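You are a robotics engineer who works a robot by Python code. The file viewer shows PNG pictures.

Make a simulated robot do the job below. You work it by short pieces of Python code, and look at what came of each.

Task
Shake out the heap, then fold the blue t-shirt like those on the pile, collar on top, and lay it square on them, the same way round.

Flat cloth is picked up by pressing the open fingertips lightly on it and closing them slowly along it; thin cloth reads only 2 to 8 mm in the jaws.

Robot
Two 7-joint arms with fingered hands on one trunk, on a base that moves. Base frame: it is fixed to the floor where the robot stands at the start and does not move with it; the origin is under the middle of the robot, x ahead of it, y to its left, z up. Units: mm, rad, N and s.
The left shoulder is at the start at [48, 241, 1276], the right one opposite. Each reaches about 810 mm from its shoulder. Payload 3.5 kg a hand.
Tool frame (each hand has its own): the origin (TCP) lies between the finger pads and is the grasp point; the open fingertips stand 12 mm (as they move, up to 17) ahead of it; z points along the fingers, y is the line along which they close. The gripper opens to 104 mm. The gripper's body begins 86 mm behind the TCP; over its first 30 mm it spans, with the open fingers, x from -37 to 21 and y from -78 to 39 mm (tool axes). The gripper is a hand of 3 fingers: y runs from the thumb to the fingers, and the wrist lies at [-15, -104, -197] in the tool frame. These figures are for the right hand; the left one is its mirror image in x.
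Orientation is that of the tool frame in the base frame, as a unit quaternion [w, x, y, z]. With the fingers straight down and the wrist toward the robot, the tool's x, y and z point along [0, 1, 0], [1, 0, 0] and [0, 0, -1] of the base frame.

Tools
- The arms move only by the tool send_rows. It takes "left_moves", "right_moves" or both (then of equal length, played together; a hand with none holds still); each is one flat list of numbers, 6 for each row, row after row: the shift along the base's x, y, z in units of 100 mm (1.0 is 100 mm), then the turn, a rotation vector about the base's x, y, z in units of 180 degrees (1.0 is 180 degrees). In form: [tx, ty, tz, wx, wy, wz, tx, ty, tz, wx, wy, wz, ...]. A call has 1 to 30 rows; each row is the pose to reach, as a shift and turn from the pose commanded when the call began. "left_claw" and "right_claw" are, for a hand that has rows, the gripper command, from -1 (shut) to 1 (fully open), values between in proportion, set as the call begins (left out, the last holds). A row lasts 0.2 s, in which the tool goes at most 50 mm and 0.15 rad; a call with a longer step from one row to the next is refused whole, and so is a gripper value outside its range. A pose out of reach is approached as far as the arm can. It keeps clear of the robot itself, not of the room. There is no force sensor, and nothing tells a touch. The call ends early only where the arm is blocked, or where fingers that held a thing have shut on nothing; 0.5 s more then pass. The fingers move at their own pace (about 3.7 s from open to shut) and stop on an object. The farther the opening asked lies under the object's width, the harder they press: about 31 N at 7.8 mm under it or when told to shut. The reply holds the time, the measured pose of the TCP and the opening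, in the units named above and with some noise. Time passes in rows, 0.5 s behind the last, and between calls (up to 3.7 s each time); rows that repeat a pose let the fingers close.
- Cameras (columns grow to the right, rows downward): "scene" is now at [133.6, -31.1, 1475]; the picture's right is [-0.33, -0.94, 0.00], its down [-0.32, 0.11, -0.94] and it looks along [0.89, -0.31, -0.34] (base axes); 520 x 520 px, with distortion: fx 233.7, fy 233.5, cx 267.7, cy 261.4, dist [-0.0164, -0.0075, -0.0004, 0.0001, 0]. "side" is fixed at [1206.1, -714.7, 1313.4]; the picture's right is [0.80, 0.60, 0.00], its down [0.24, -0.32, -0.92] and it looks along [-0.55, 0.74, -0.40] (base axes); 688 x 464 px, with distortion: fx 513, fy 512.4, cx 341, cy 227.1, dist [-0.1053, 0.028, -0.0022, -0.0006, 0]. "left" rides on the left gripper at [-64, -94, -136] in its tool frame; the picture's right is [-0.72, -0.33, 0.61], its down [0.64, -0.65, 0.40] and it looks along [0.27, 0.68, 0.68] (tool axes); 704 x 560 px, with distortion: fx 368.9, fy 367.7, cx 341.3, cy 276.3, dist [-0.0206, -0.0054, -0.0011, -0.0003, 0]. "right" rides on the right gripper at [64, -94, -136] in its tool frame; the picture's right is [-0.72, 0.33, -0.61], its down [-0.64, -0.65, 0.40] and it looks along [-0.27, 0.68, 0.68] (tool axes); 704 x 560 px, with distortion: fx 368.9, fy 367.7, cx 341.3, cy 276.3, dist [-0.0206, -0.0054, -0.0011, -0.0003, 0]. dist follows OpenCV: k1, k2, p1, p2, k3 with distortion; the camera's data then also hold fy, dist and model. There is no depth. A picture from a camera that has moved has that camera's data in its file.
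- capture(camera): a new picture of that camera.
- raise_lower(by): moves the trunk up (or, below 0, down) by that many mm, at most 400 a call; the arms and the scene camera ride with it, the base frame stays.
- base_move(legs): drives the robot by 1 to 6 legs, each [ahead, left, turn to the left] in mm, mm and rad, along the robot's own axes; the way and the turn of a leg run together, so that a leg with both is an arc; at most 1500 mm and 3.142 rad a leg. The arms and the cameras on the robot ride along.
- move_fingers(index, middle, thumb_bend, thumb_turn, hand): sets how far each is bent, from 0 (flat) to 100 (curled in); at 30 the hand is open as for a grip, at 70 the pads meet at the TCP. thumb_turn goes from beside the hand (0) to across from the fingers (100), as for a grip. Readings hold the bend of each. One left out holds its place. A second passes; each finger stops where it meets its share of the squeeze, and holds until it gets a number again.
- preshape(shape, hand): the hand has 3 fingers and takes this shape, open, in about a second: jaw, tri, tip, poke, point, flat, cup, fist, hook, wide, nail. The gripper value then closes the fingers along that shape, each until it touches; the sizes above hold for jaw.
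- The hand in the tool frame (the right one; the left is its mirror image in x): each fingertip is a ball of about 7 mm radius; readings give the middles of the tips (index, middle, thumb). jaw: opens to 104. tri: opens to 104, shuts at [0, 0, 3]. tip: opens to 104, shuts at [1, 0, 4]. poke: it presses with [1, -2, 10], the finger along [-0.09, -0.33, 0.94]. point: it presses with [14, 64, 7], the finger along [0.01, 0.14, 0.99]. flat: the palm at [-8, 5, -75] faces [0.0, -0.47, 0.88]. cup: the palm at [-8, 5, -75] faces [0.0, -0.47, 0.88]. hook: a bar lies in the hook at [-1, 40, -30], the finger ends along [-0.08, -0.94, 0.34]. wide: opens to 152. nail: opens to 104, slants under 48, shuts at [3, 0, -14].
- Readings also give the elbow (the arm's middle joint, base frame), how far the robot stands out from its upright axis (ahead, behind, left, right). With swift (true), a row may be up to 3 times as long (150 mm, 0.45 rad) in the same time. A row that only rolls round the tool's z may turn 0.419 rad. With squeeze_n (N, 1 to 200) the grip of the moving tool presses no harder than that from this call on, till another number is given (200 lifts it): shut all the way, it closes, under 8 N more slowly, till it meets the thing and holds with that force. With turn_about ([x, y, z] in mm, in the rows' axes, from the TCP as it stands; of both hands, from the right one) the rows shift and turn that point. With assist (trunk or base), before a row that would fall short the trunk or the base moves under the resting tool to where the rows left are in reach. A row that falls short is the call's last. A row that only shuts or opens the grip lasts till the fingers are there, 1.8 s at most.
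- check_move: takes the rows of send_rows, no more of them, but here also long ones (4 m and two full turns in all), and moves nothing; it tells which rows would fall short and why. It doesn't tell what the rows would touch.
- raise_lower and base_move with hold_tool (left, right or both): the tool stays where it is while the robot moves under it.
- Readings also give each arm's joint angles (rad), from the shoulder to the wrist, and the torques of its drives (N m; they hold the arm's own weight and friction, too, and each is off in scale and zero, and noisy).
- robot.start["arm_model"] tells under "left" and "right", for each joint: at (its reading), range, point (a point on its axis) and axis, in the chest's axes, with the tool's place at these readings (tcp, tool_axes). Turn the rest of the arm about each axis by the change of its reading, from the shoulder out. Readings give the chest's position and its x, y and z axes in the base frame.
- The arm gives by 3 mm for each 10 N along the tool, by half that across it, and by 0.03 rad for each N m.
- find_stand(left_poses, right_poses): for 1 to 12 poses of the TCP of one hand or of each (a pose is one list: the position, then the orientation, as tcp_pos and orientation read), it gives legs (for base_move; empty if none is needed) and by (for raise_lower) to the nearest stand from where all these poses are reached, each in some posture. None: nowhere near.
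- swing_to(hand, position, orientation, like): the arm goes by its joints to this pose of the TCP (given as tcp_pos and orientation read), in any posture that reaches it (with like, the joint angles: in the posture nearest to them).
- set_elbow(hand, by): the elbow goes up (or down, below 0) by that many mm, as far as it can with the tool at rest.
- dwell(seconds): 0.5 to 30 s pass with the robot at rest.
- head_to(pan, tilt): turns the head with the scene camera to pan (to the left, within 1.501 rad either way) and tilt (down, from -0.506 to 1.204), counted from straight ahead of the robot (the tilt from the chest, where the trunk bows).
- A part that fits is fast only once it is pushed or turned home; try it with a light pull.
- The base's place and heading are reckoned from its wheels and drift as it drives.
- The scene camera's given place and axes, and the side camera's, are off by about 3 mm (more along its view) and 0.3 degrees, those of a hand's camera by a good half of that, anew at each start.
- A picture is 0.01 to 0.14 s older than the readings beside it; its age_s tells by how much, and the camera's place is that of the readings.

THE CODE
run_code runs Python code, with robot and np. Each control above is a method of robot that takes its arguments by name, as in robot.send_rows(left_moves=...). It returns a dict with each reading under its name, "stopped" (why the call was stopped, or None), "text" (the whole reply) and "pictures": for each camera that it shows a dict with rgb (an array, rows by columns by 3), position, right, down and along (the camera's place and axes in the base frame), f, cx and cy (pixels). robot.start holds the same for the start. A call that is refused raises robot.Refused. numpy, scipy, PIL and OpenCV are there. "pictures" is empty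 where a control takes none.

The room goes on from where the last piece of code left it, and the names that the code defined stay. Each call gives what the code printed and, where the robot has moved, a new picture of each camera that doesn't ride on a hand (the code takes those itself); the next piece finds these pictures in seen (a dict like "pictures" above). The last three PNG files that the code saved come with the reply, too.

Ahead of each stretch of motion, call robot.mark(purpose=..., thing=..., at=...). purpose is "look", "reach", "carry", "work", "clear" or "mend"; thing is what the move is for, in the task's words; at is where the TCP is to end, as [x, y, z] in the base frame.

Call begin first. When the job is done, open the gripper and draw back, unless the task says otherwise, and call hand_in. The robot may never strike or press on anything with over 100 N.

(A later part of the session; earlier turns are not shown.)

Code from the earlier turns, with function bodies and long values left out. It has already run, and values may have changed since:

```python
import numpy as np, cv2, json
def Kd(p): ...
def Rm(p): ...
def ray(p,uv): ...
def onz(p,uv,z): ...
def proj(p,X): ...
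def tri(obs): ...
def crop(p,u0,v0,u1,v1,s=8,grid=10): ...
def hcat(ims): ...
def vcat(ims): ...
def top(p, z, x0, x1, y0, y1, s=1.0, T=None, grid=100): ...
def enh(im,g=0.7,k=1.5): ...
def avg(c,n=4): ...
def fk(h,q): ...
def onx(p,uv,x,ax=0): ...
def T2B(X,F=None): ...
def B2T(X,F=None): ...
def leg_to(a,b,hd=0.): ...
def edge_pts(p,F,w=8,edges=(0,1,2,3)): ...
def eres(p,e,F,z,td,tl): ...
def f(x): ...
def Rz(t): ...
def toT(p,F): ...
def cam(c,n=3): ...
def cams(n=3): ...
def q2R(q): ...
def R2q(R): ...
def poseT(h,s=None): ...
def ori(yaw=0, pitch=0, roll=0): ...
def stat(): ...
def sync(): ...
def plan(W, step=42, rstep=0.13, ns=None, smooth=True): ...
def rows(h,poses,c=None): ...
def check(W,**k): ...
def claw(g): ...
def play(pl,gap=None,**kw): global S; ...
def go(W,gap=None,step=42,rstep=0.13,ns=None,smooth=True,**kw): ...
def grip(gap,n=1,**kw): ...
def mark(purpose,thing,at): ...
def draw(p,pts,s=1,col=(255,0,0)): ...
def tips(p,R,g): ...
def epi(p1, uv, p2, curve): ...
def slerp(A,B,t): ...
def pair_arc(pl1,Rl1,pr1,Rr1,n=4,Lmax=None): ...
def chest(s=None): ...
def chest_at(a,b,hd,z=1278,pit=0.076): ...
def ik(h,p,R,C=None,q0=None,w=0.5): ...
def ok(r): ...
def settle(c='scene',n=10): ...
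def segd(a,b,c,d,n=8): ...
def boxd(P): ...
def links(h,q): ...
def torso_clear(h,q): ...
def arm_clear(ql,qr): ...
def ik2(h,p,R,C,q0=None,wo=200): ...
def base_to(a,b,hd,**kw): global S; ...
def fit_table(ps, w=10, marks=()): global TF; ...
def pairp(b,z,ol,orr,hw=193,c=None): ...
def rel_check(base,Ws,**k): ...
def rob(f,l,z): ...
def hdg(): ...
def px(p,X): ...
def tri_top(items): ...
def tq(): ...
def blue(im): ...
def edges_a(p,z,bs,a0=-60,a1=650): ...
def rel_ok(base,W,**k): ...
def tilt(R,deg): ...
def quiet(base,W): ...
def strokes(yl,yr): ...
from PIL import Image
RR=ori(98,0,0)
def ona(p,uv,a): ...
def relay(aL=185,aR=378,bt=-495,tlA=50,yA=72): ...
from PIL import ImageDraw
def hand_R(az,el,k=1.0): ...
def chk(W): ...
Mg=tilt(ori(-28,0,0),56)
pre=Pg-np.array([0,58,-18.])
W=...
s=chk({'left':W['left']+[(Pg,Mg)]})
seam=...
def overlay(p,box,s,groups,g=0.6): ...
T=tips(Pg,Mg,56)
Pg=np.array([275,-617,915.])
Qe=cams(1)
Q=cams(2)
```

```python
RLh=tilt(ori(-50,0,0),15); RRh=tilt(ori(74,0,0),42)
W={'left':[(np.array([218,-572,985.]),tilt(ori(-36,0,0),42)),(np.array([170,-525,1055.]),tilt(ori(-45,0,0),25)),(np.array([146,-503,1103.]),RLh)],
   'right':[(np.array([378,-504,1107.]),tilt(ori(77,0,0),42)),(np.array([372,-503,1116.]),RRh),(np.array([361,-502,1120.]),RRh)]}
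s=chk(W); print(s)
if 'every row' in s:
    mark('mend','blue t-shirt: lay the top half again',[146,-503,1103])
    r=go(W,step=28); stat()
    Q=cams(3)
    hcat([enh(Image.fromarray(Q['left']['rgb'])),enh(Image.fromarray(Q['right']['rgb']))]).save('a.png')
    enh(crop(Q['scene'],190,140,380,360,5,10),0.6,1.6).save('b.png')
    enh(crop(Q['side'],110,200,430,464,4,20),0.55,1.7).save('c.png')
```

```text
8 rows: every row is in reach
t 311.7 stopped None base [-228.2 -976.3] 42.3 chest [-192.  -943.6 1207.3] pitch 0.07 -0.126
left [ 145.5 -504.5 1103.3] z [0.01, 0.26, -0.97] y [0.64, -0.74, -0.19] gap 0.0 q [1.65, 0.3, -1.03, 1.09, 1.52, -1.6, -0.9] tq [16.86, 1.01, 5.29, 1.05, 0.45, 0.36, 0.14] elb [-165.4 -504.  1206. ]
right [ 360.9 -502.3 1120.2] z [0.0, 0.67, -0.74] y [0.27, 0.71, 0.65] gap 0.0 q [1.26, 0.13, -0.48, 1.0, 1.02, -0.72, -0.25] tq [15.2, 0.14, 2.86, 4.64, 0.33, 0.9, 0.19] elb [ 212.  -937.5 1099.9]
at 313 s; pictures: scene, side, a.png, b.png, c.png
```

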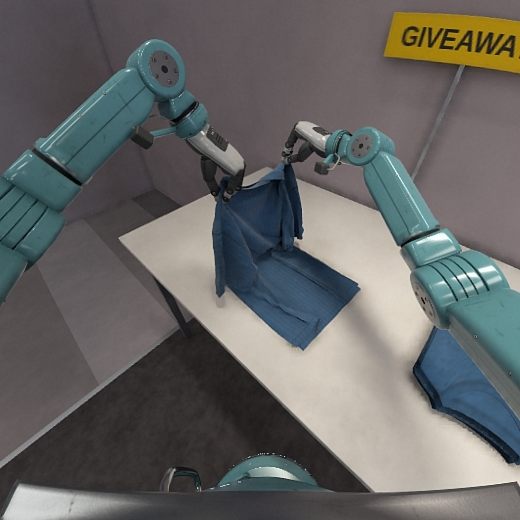

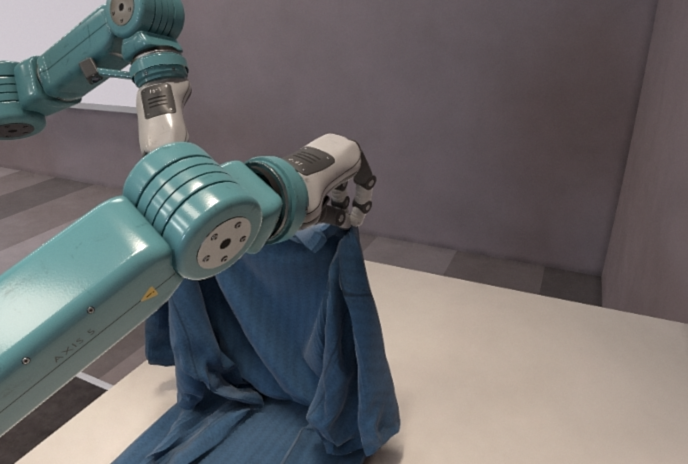

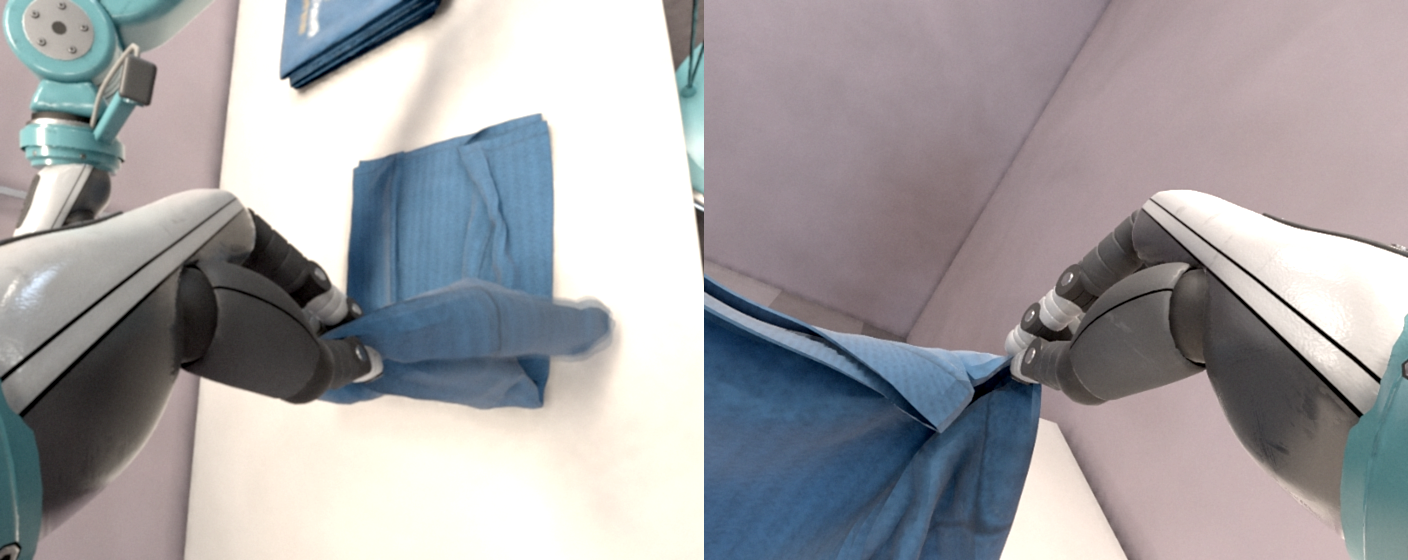

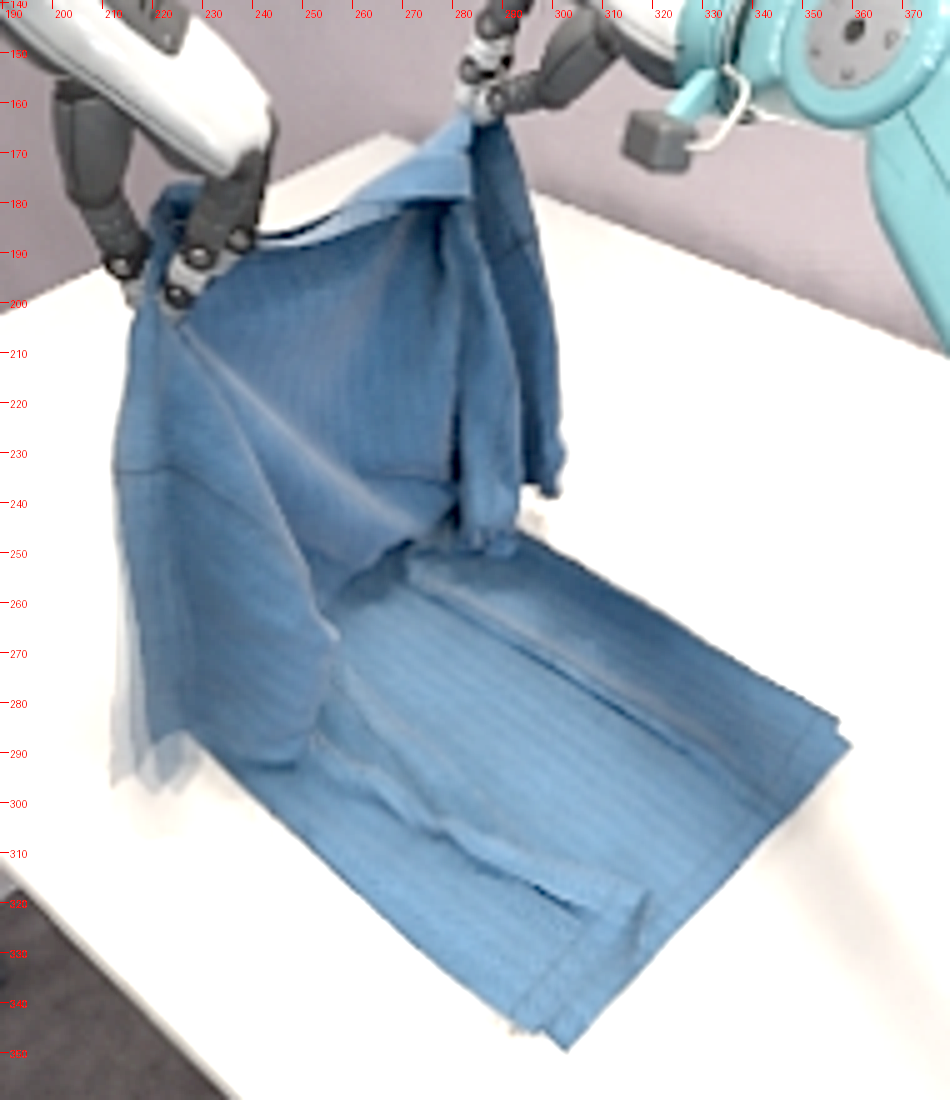

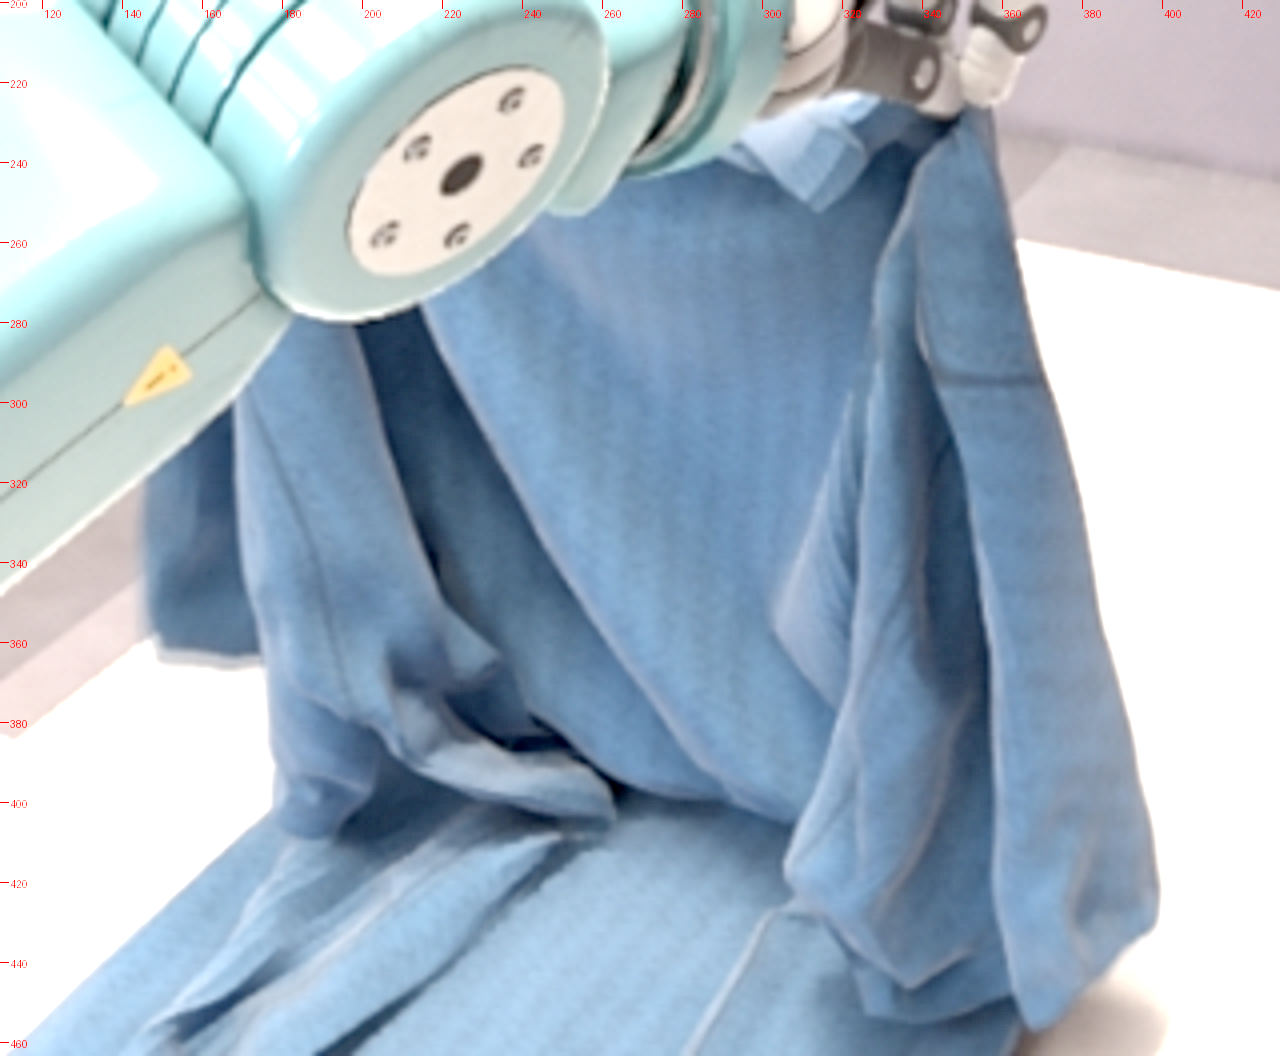

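```python
Q=cams(6)
enh(crop(Q['scene'],200,215,320,310,10,10),0.6,1.6).save('b.png')
enh(crop(Q['side'],130,320,420,464,5,20),0.55,1.7).save('c.png')
enh(top(Q['left'],810,40,460,-840,-400,2.0,grid=50)).save('a.png')
```

```text
at 320 s; pictures: b.png, c.png, a.png
```

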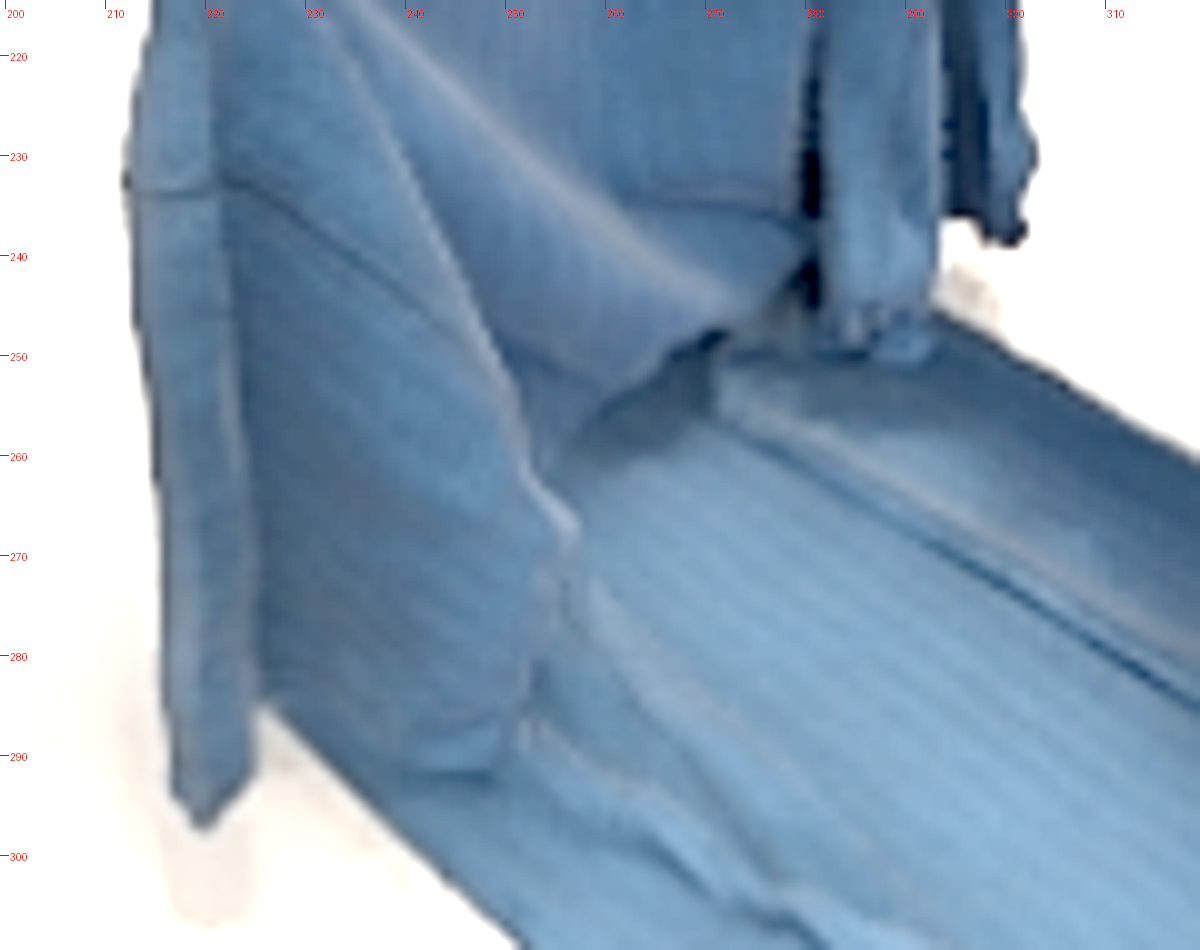

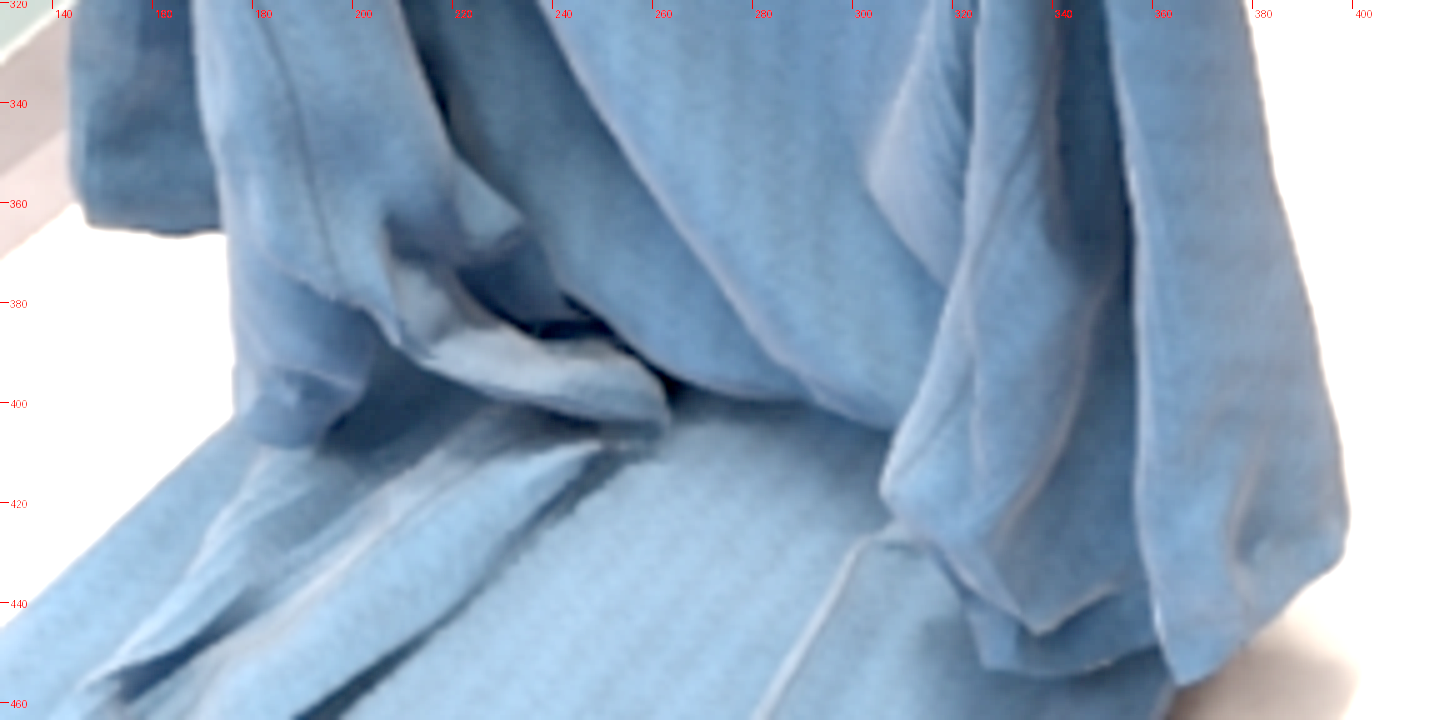

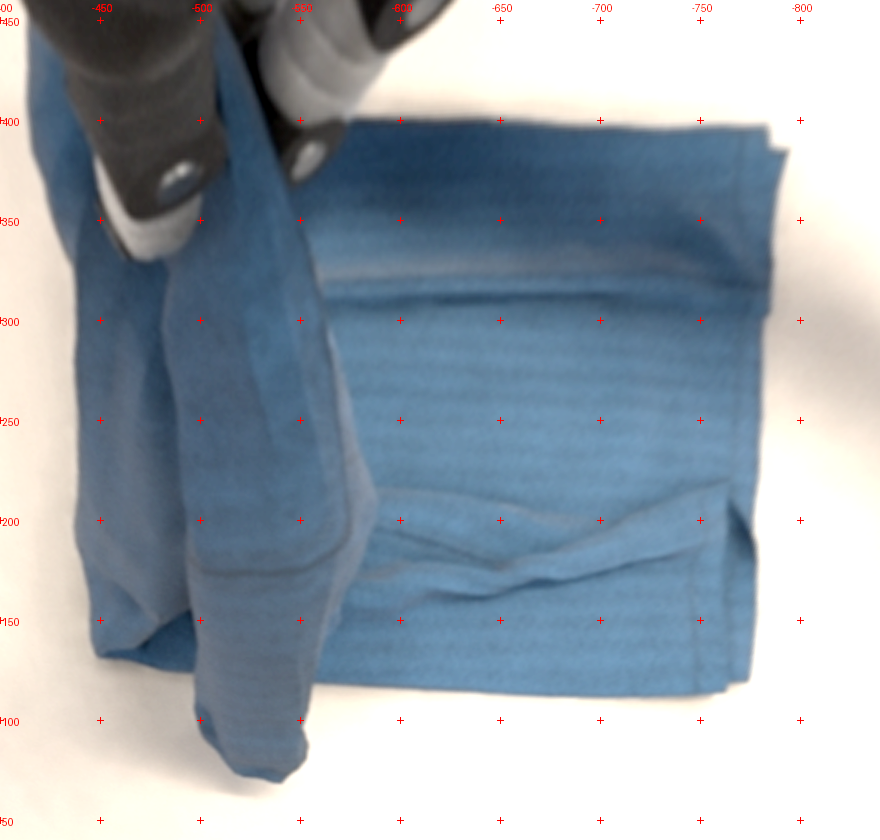

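```python
print(tri([(Q['scene'],(219.5,297)),(Q['side'],(147,364))]))
print(tri([(Q['scene'],(216.5,293)),(Q['side'],(165,366))]))
print(tri([(Q['scene'],(301,238.5)),(Q['side'],(366,456))]))
print(tri([(Q['scene'],(303,230)),(Q['side'],(398,428))]))
print(tri([(Q['scene'],(299,238.5)),(Q['side'],(398,430))]))
print(tri([(Q['scene'],(290,250)),(Q['side'],(327,453))]))
print(tri([(Q['scene'],(246,291.5)),(Q['side'],(187,408))]))
print(tri([(Q['scene'],(257,267)),(Q['side'],(233,365))]), tri([(Q['scene'],(257,267)),(Q['side'],(262,402))]))
```

```text
(array([  69.3, -531.6,  849.2]), [1.0094038836659291, 1.0094038836661927])
(array([  77.8, -505.7,  832.3]), [0.7904603504498042, 0.7904603504497224])
(array([ 413.1, -547.3,  845.9]), [0.3015038064804693, 0.3015038064803662])
(array([ 439. , -528.1,  869.2]), [10.834127112794118, 10.834127112794103])
(array([ 431.5, -515.4,  839.8]), [20.20773492730857, 20.207734927308554])
(array([ 361.5, -542.9,  824.1]), [0.5780347525565502, 0.5780347525567306])
(array([ 148.2, -547.4,  811.1]), [1.9441143845883786, 1.9441143845883646])
(array([ 208.3, -527.5,  874.9]), [17.482002711154426, 17.482002711154323]) (array([ 239.2, -501.9,  816.2]), [5.902783043816505, 5.902783043816537])
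at 320 s; pictures: none, as the robot has not moved
```

```python
W={'left':[(np.array([213,-497,1103.]),RLh)],'right':[(np.array([324,-497,1118.]),RRh)]}
s=chk(W); print(s)
if 'every row' in s:
    r=go(W,step=12); stat()
    Q=cams(4)
    enh(crop(Q['scene'],190,140,380,360,5,10),0.6,1.6).save('b.png')
    enh(crop(Q['side'],110,200,430,464,4,20),0.55,1.7).save('c.png')
    enh(top(Q['left'],810,40,460,-840,-400,2.0,grid=50)).save('a.png')
```

```text
2 rows: every row is in reach
t 325.0 stopped None base [-228.2 -976.3] 42.3 chest [-191.9 -943.3 1206.5] pitch 0.07 -0.127
left [ 210.3 -499.1 1102.3] z [0.0, 0.26, -0.97] y [0.64, -0.74, -0.19] gap 0.0 q [1.84, -0.12, -1.03, 0.22, 1.47, -1.54, -1.32] tq [17.39, 2.22, 2.16, 2.13, 0.69, 0.4, 0.12] elb [ -83.4 -600.  1261.1]
right [ 323.8 -497.1 1118.4] z [0.0, 0.67, -0.74] y [0.27, 0.71, 0.65] gap 0.0 q [1.19, 0.12, -0.5, 1.17, 0.86, -0.74, -0.07] tq [15.61, -0.91, 3.15, 4.55, 0.32, 0.83, 0.17] elb [ 203.3 -939.4 1080. ]
at 327 s; pictures: scene, side, b.png, c.png, a.png
```

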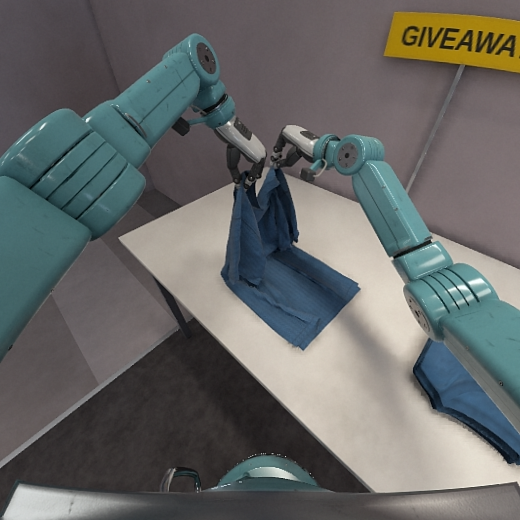

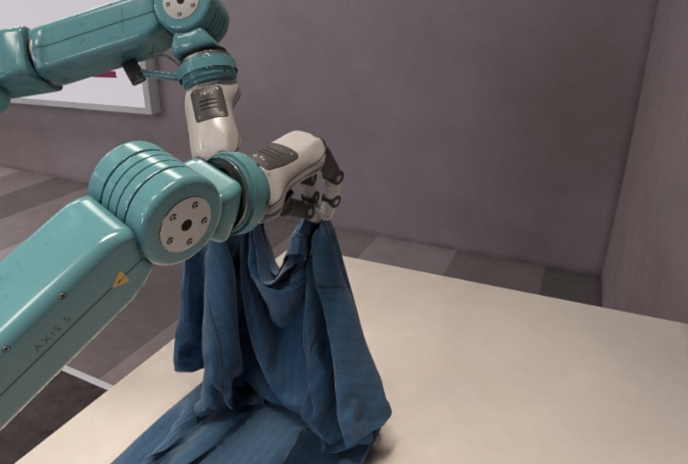

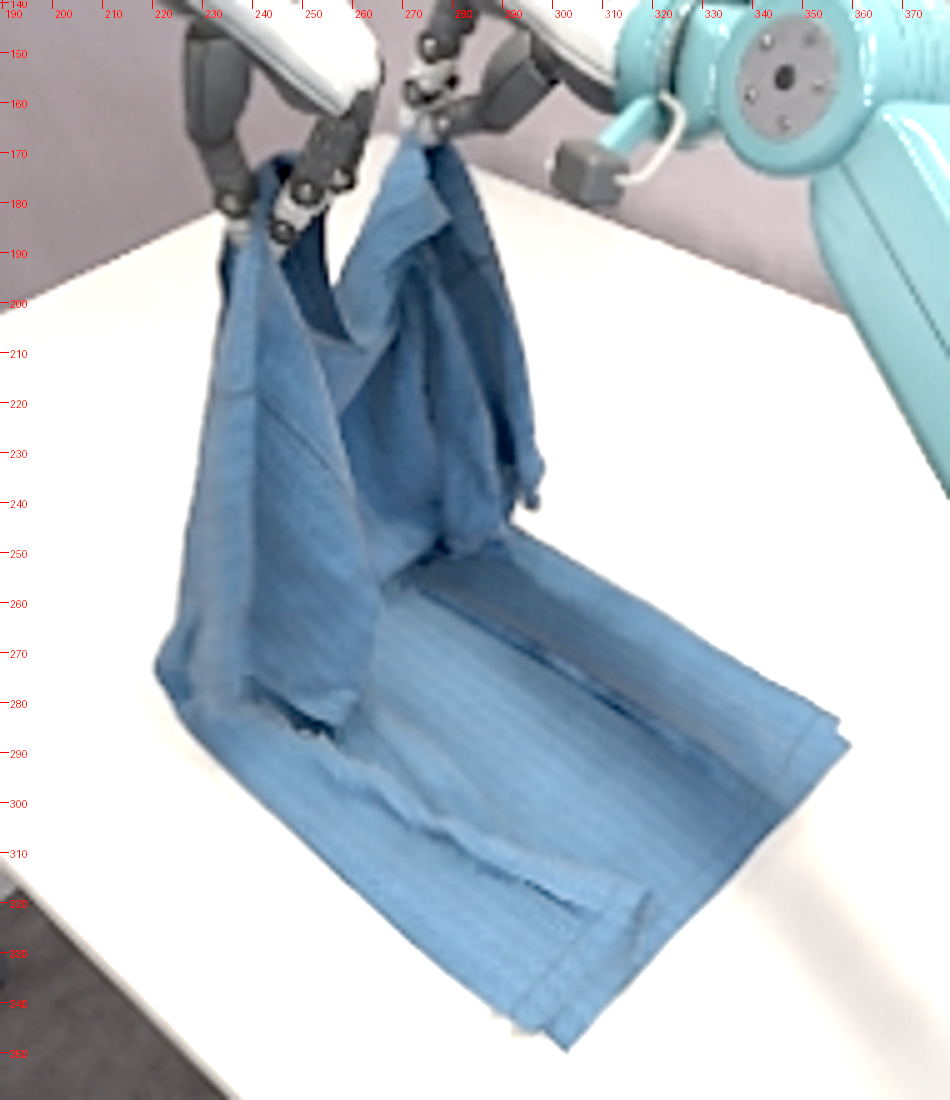

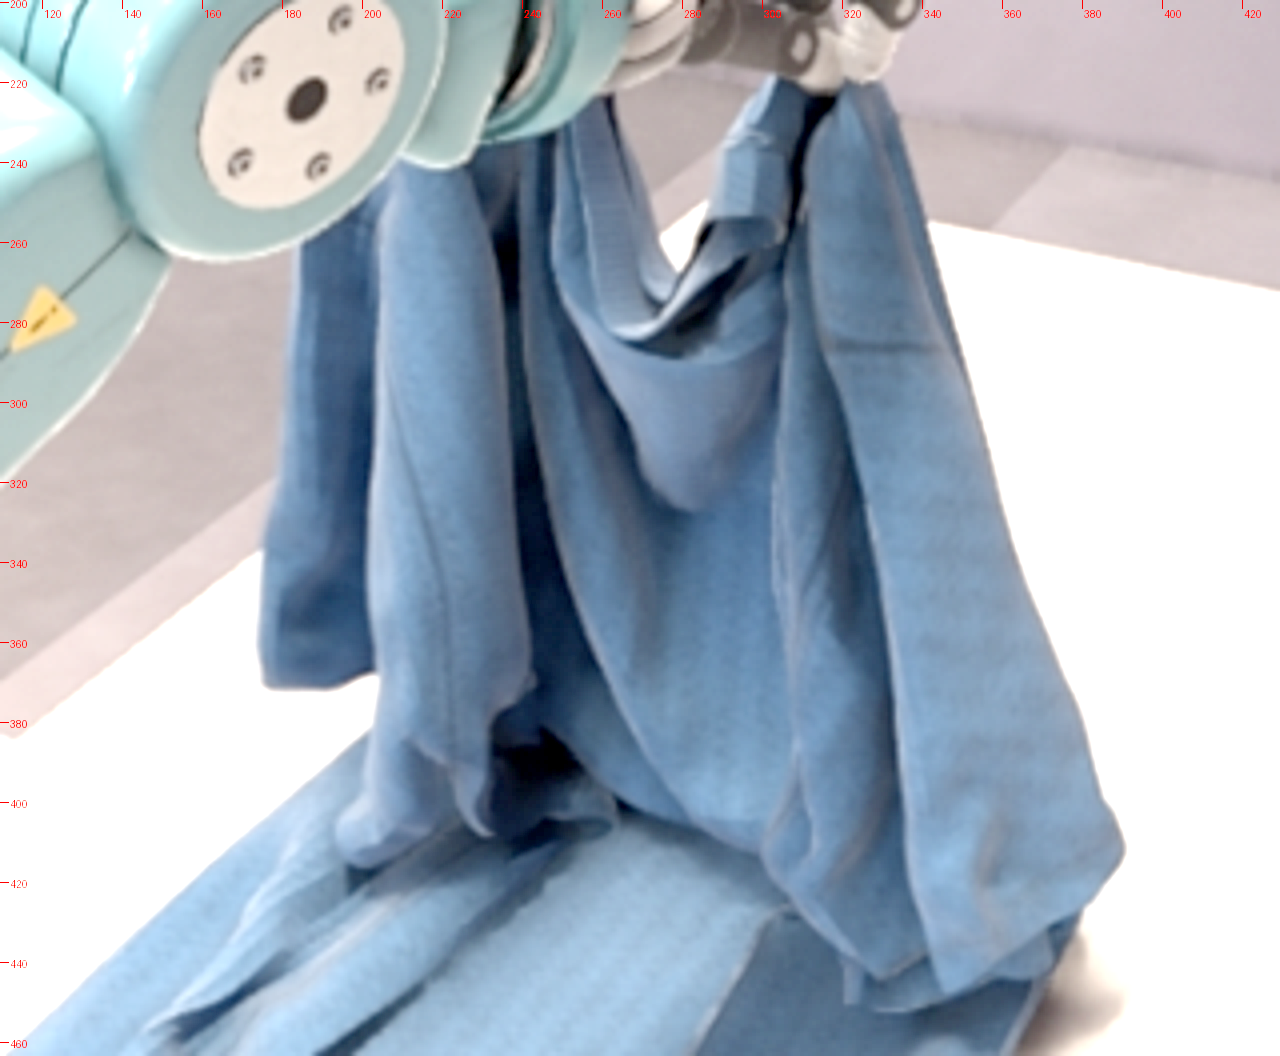

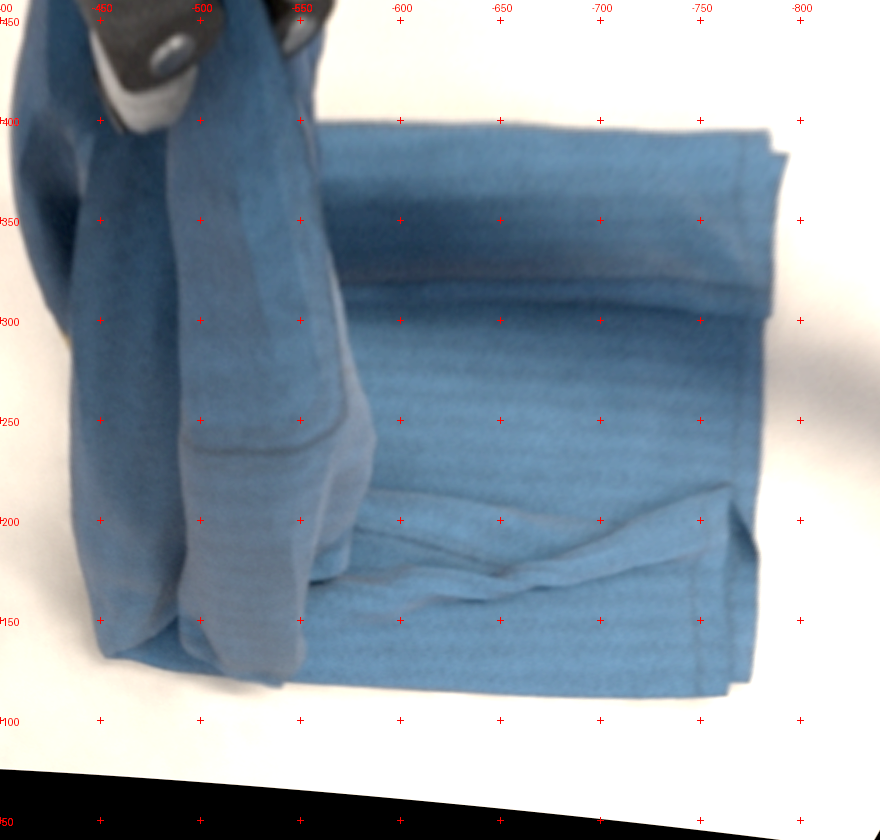

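```python
def Lo(t,y=-50): return tilt(ori(y,0,0),t)
WL=[([220,-478,1100],Lo(30,-45)),([221,-498,1074],Lo(32,-45)),([218,-552,1048],Lo(32,-45)),([210,-616,1012],Lo(30,-46)),([192,-672,966],Lo(26,-48)),([168,-714,918],Lo(20)),([146,-743,872],Lo(12)),([133,-760,838],Lo(6))]
WR=[([318,-474,1116],tilt(ori(72,0,0),44)),([316,-500,1086],tilt(ori(73,0,0),43)),([317,-562,1060],tilt(ori(77,0,0),40)),([322,-634,1022],tilt(ori(83,0,0),35)),([334,-694,974],tilt(ori(88,0,0),28)),([347,-738,923],tilt(ori(92,0,0),19)),([356,-768,873],tilt(ori(96,0,0),9)),([360,-785,836],RR)]
W={'left':[(np.array(p,float),R) for p,R in WL],'right':[(np.array(p,float),R) for p,R in WR]}
s=chk(W); print(s)
if 'every row' in s:
    mark('mend','blue t-shirt: lay the top half again',[360,-785,836])
    W1={h:W[h][:4] for h in W}; W2={h:W[h][4:] for h in W}
    r=go(W1,step=18); stat()
    Q=cams(3)
    enh(crop(Q['scene'],200,170,390,360,5,10),0.6,1.6).save('b.png')
    enh(top(Q['left'],820,40,460,-840,-400,2.0,grid=50)).save('a.png')
```

```text
16 rows: every row is in reach
t 333.0 stopped None base [-228.2 -976.3] 42.3 chest [-192.1 -943.4 1207.3] pitch 0.07 -0.126
left [ 206.6 -617.4 1011.6] z [-0.0, 0.5, -0.87] y [0.69, -0.62, -0.36] gap 0.0 q [1.62, 0.09, -1.39, 1.29, 1.24, -1.34, -0.46] tq [14.97, 0.79, 6.63, 0.01, 0.23, 0.37, 0.02] elb [-115.8 -548.5 1187. ]
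right [ 322.2 -634.  1022.5] z [-0.0, 0.57, -0.82] y [0.12, 0.81, 0.57] gap 0.0 q [0.88, 0.54, -0.55, 1.61, 1.13, -0.76, -0.21] tq [11.38, 2.65, 4.77, 3.51, 0.34, 0.85, 0.03] elb [  228.  -1078.7  1027. ]
at 333 s; pictures: scene, side, b.png, a.png
```

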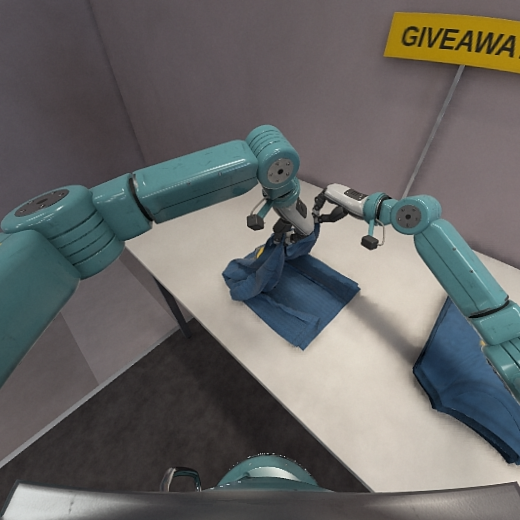

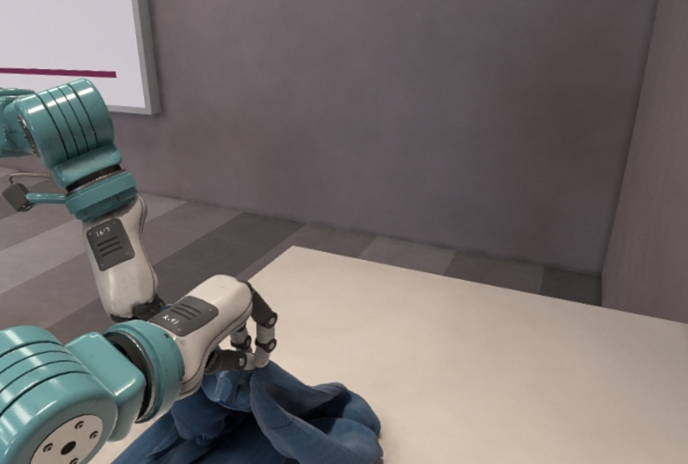

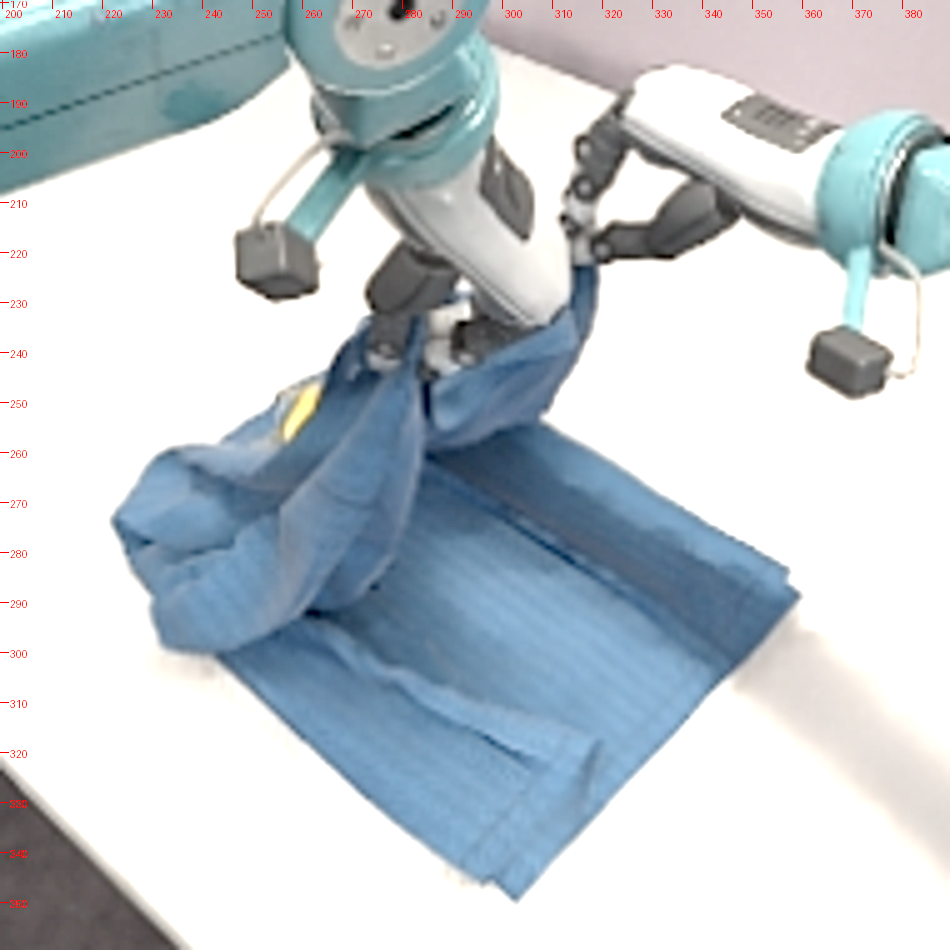

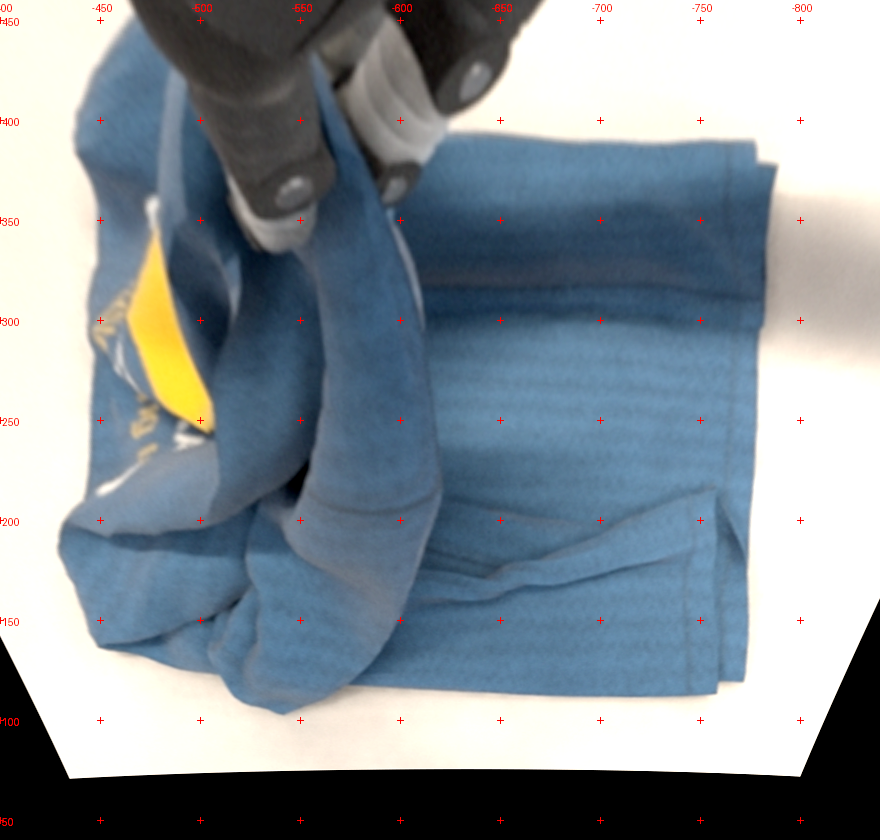

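```python
WL=[([204,-684,974],Lo(26,-48)),([186,-728,924],Lo(20)),([156,-752,874],Lo(12)),([134,-763,840],Lo(6))]
WR=[([336,-700,978],tilt(ori(88,0,0),26)),([350,-744,925],tilt(ori(92,0,0),16)),([358,-772,873],tilt(ori(96,0,0),7)),([360,-785,837],RR)]
W={'left':[(np.array(p,float),R) for p,R in WL],'right':[(np.array(p,float),R) for p,R in WR]}
s=chk(W); print(s)
if 'every row' in s:
    r=go(W,step=20); stat()
    Q=cams(3)
    hcat([enh(Image.fromarray(Q['left']['rgb'])),enh(Image.fromarray(Q['right']['rgb']))]).save('c.png')
    enh(crop(Q['scene'],200,200,400,370,6,10),0.6,1.6).save('b.png')
    hcat([enh(top(Q['scene'],825,60,480,-860,-400,2.0,grid=50)),enh(top(Q['side'],825,60,480,-860,-400,2.0,grid=50))]).save('a.png')
```

```text
7 rows: every row is in reach
t 337.3 stopped None base [-228.2 -976.3] 42.3 chest [-192.2 -943.5 1207.3] pitch 0.07 -0.126
left [ 130.6 -764.8  840.2] z [-0.0, 0.11, -0.99] y [0.64, -0.76, -0.08] gap 0.0 q [1.19, 0.19, -1.48, 1.59, 1.16, -1.01, -0.29] tq [11.62, 0.05, 5.99, 2.13, 0.63, 0.34, 0.17] elb [-164.3 -552.8 1060. ]
right [ 359.7 -785.1  837.6] z [-0.0, 0.0, -1.0] y [-0.14, 0.99, 0.0] gap 0.0 q [0.86, 0.7, -0.71, 1.33, 1.34, -1.11, -0.72] tq [11.36, 5.44, 5.25, 3.26, 0.14, 0.41, 0.06] elb [  236.9 -1121.2  1038. ]
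at 337 s; pictures: scene, side, c.png, b.png, a.png
```

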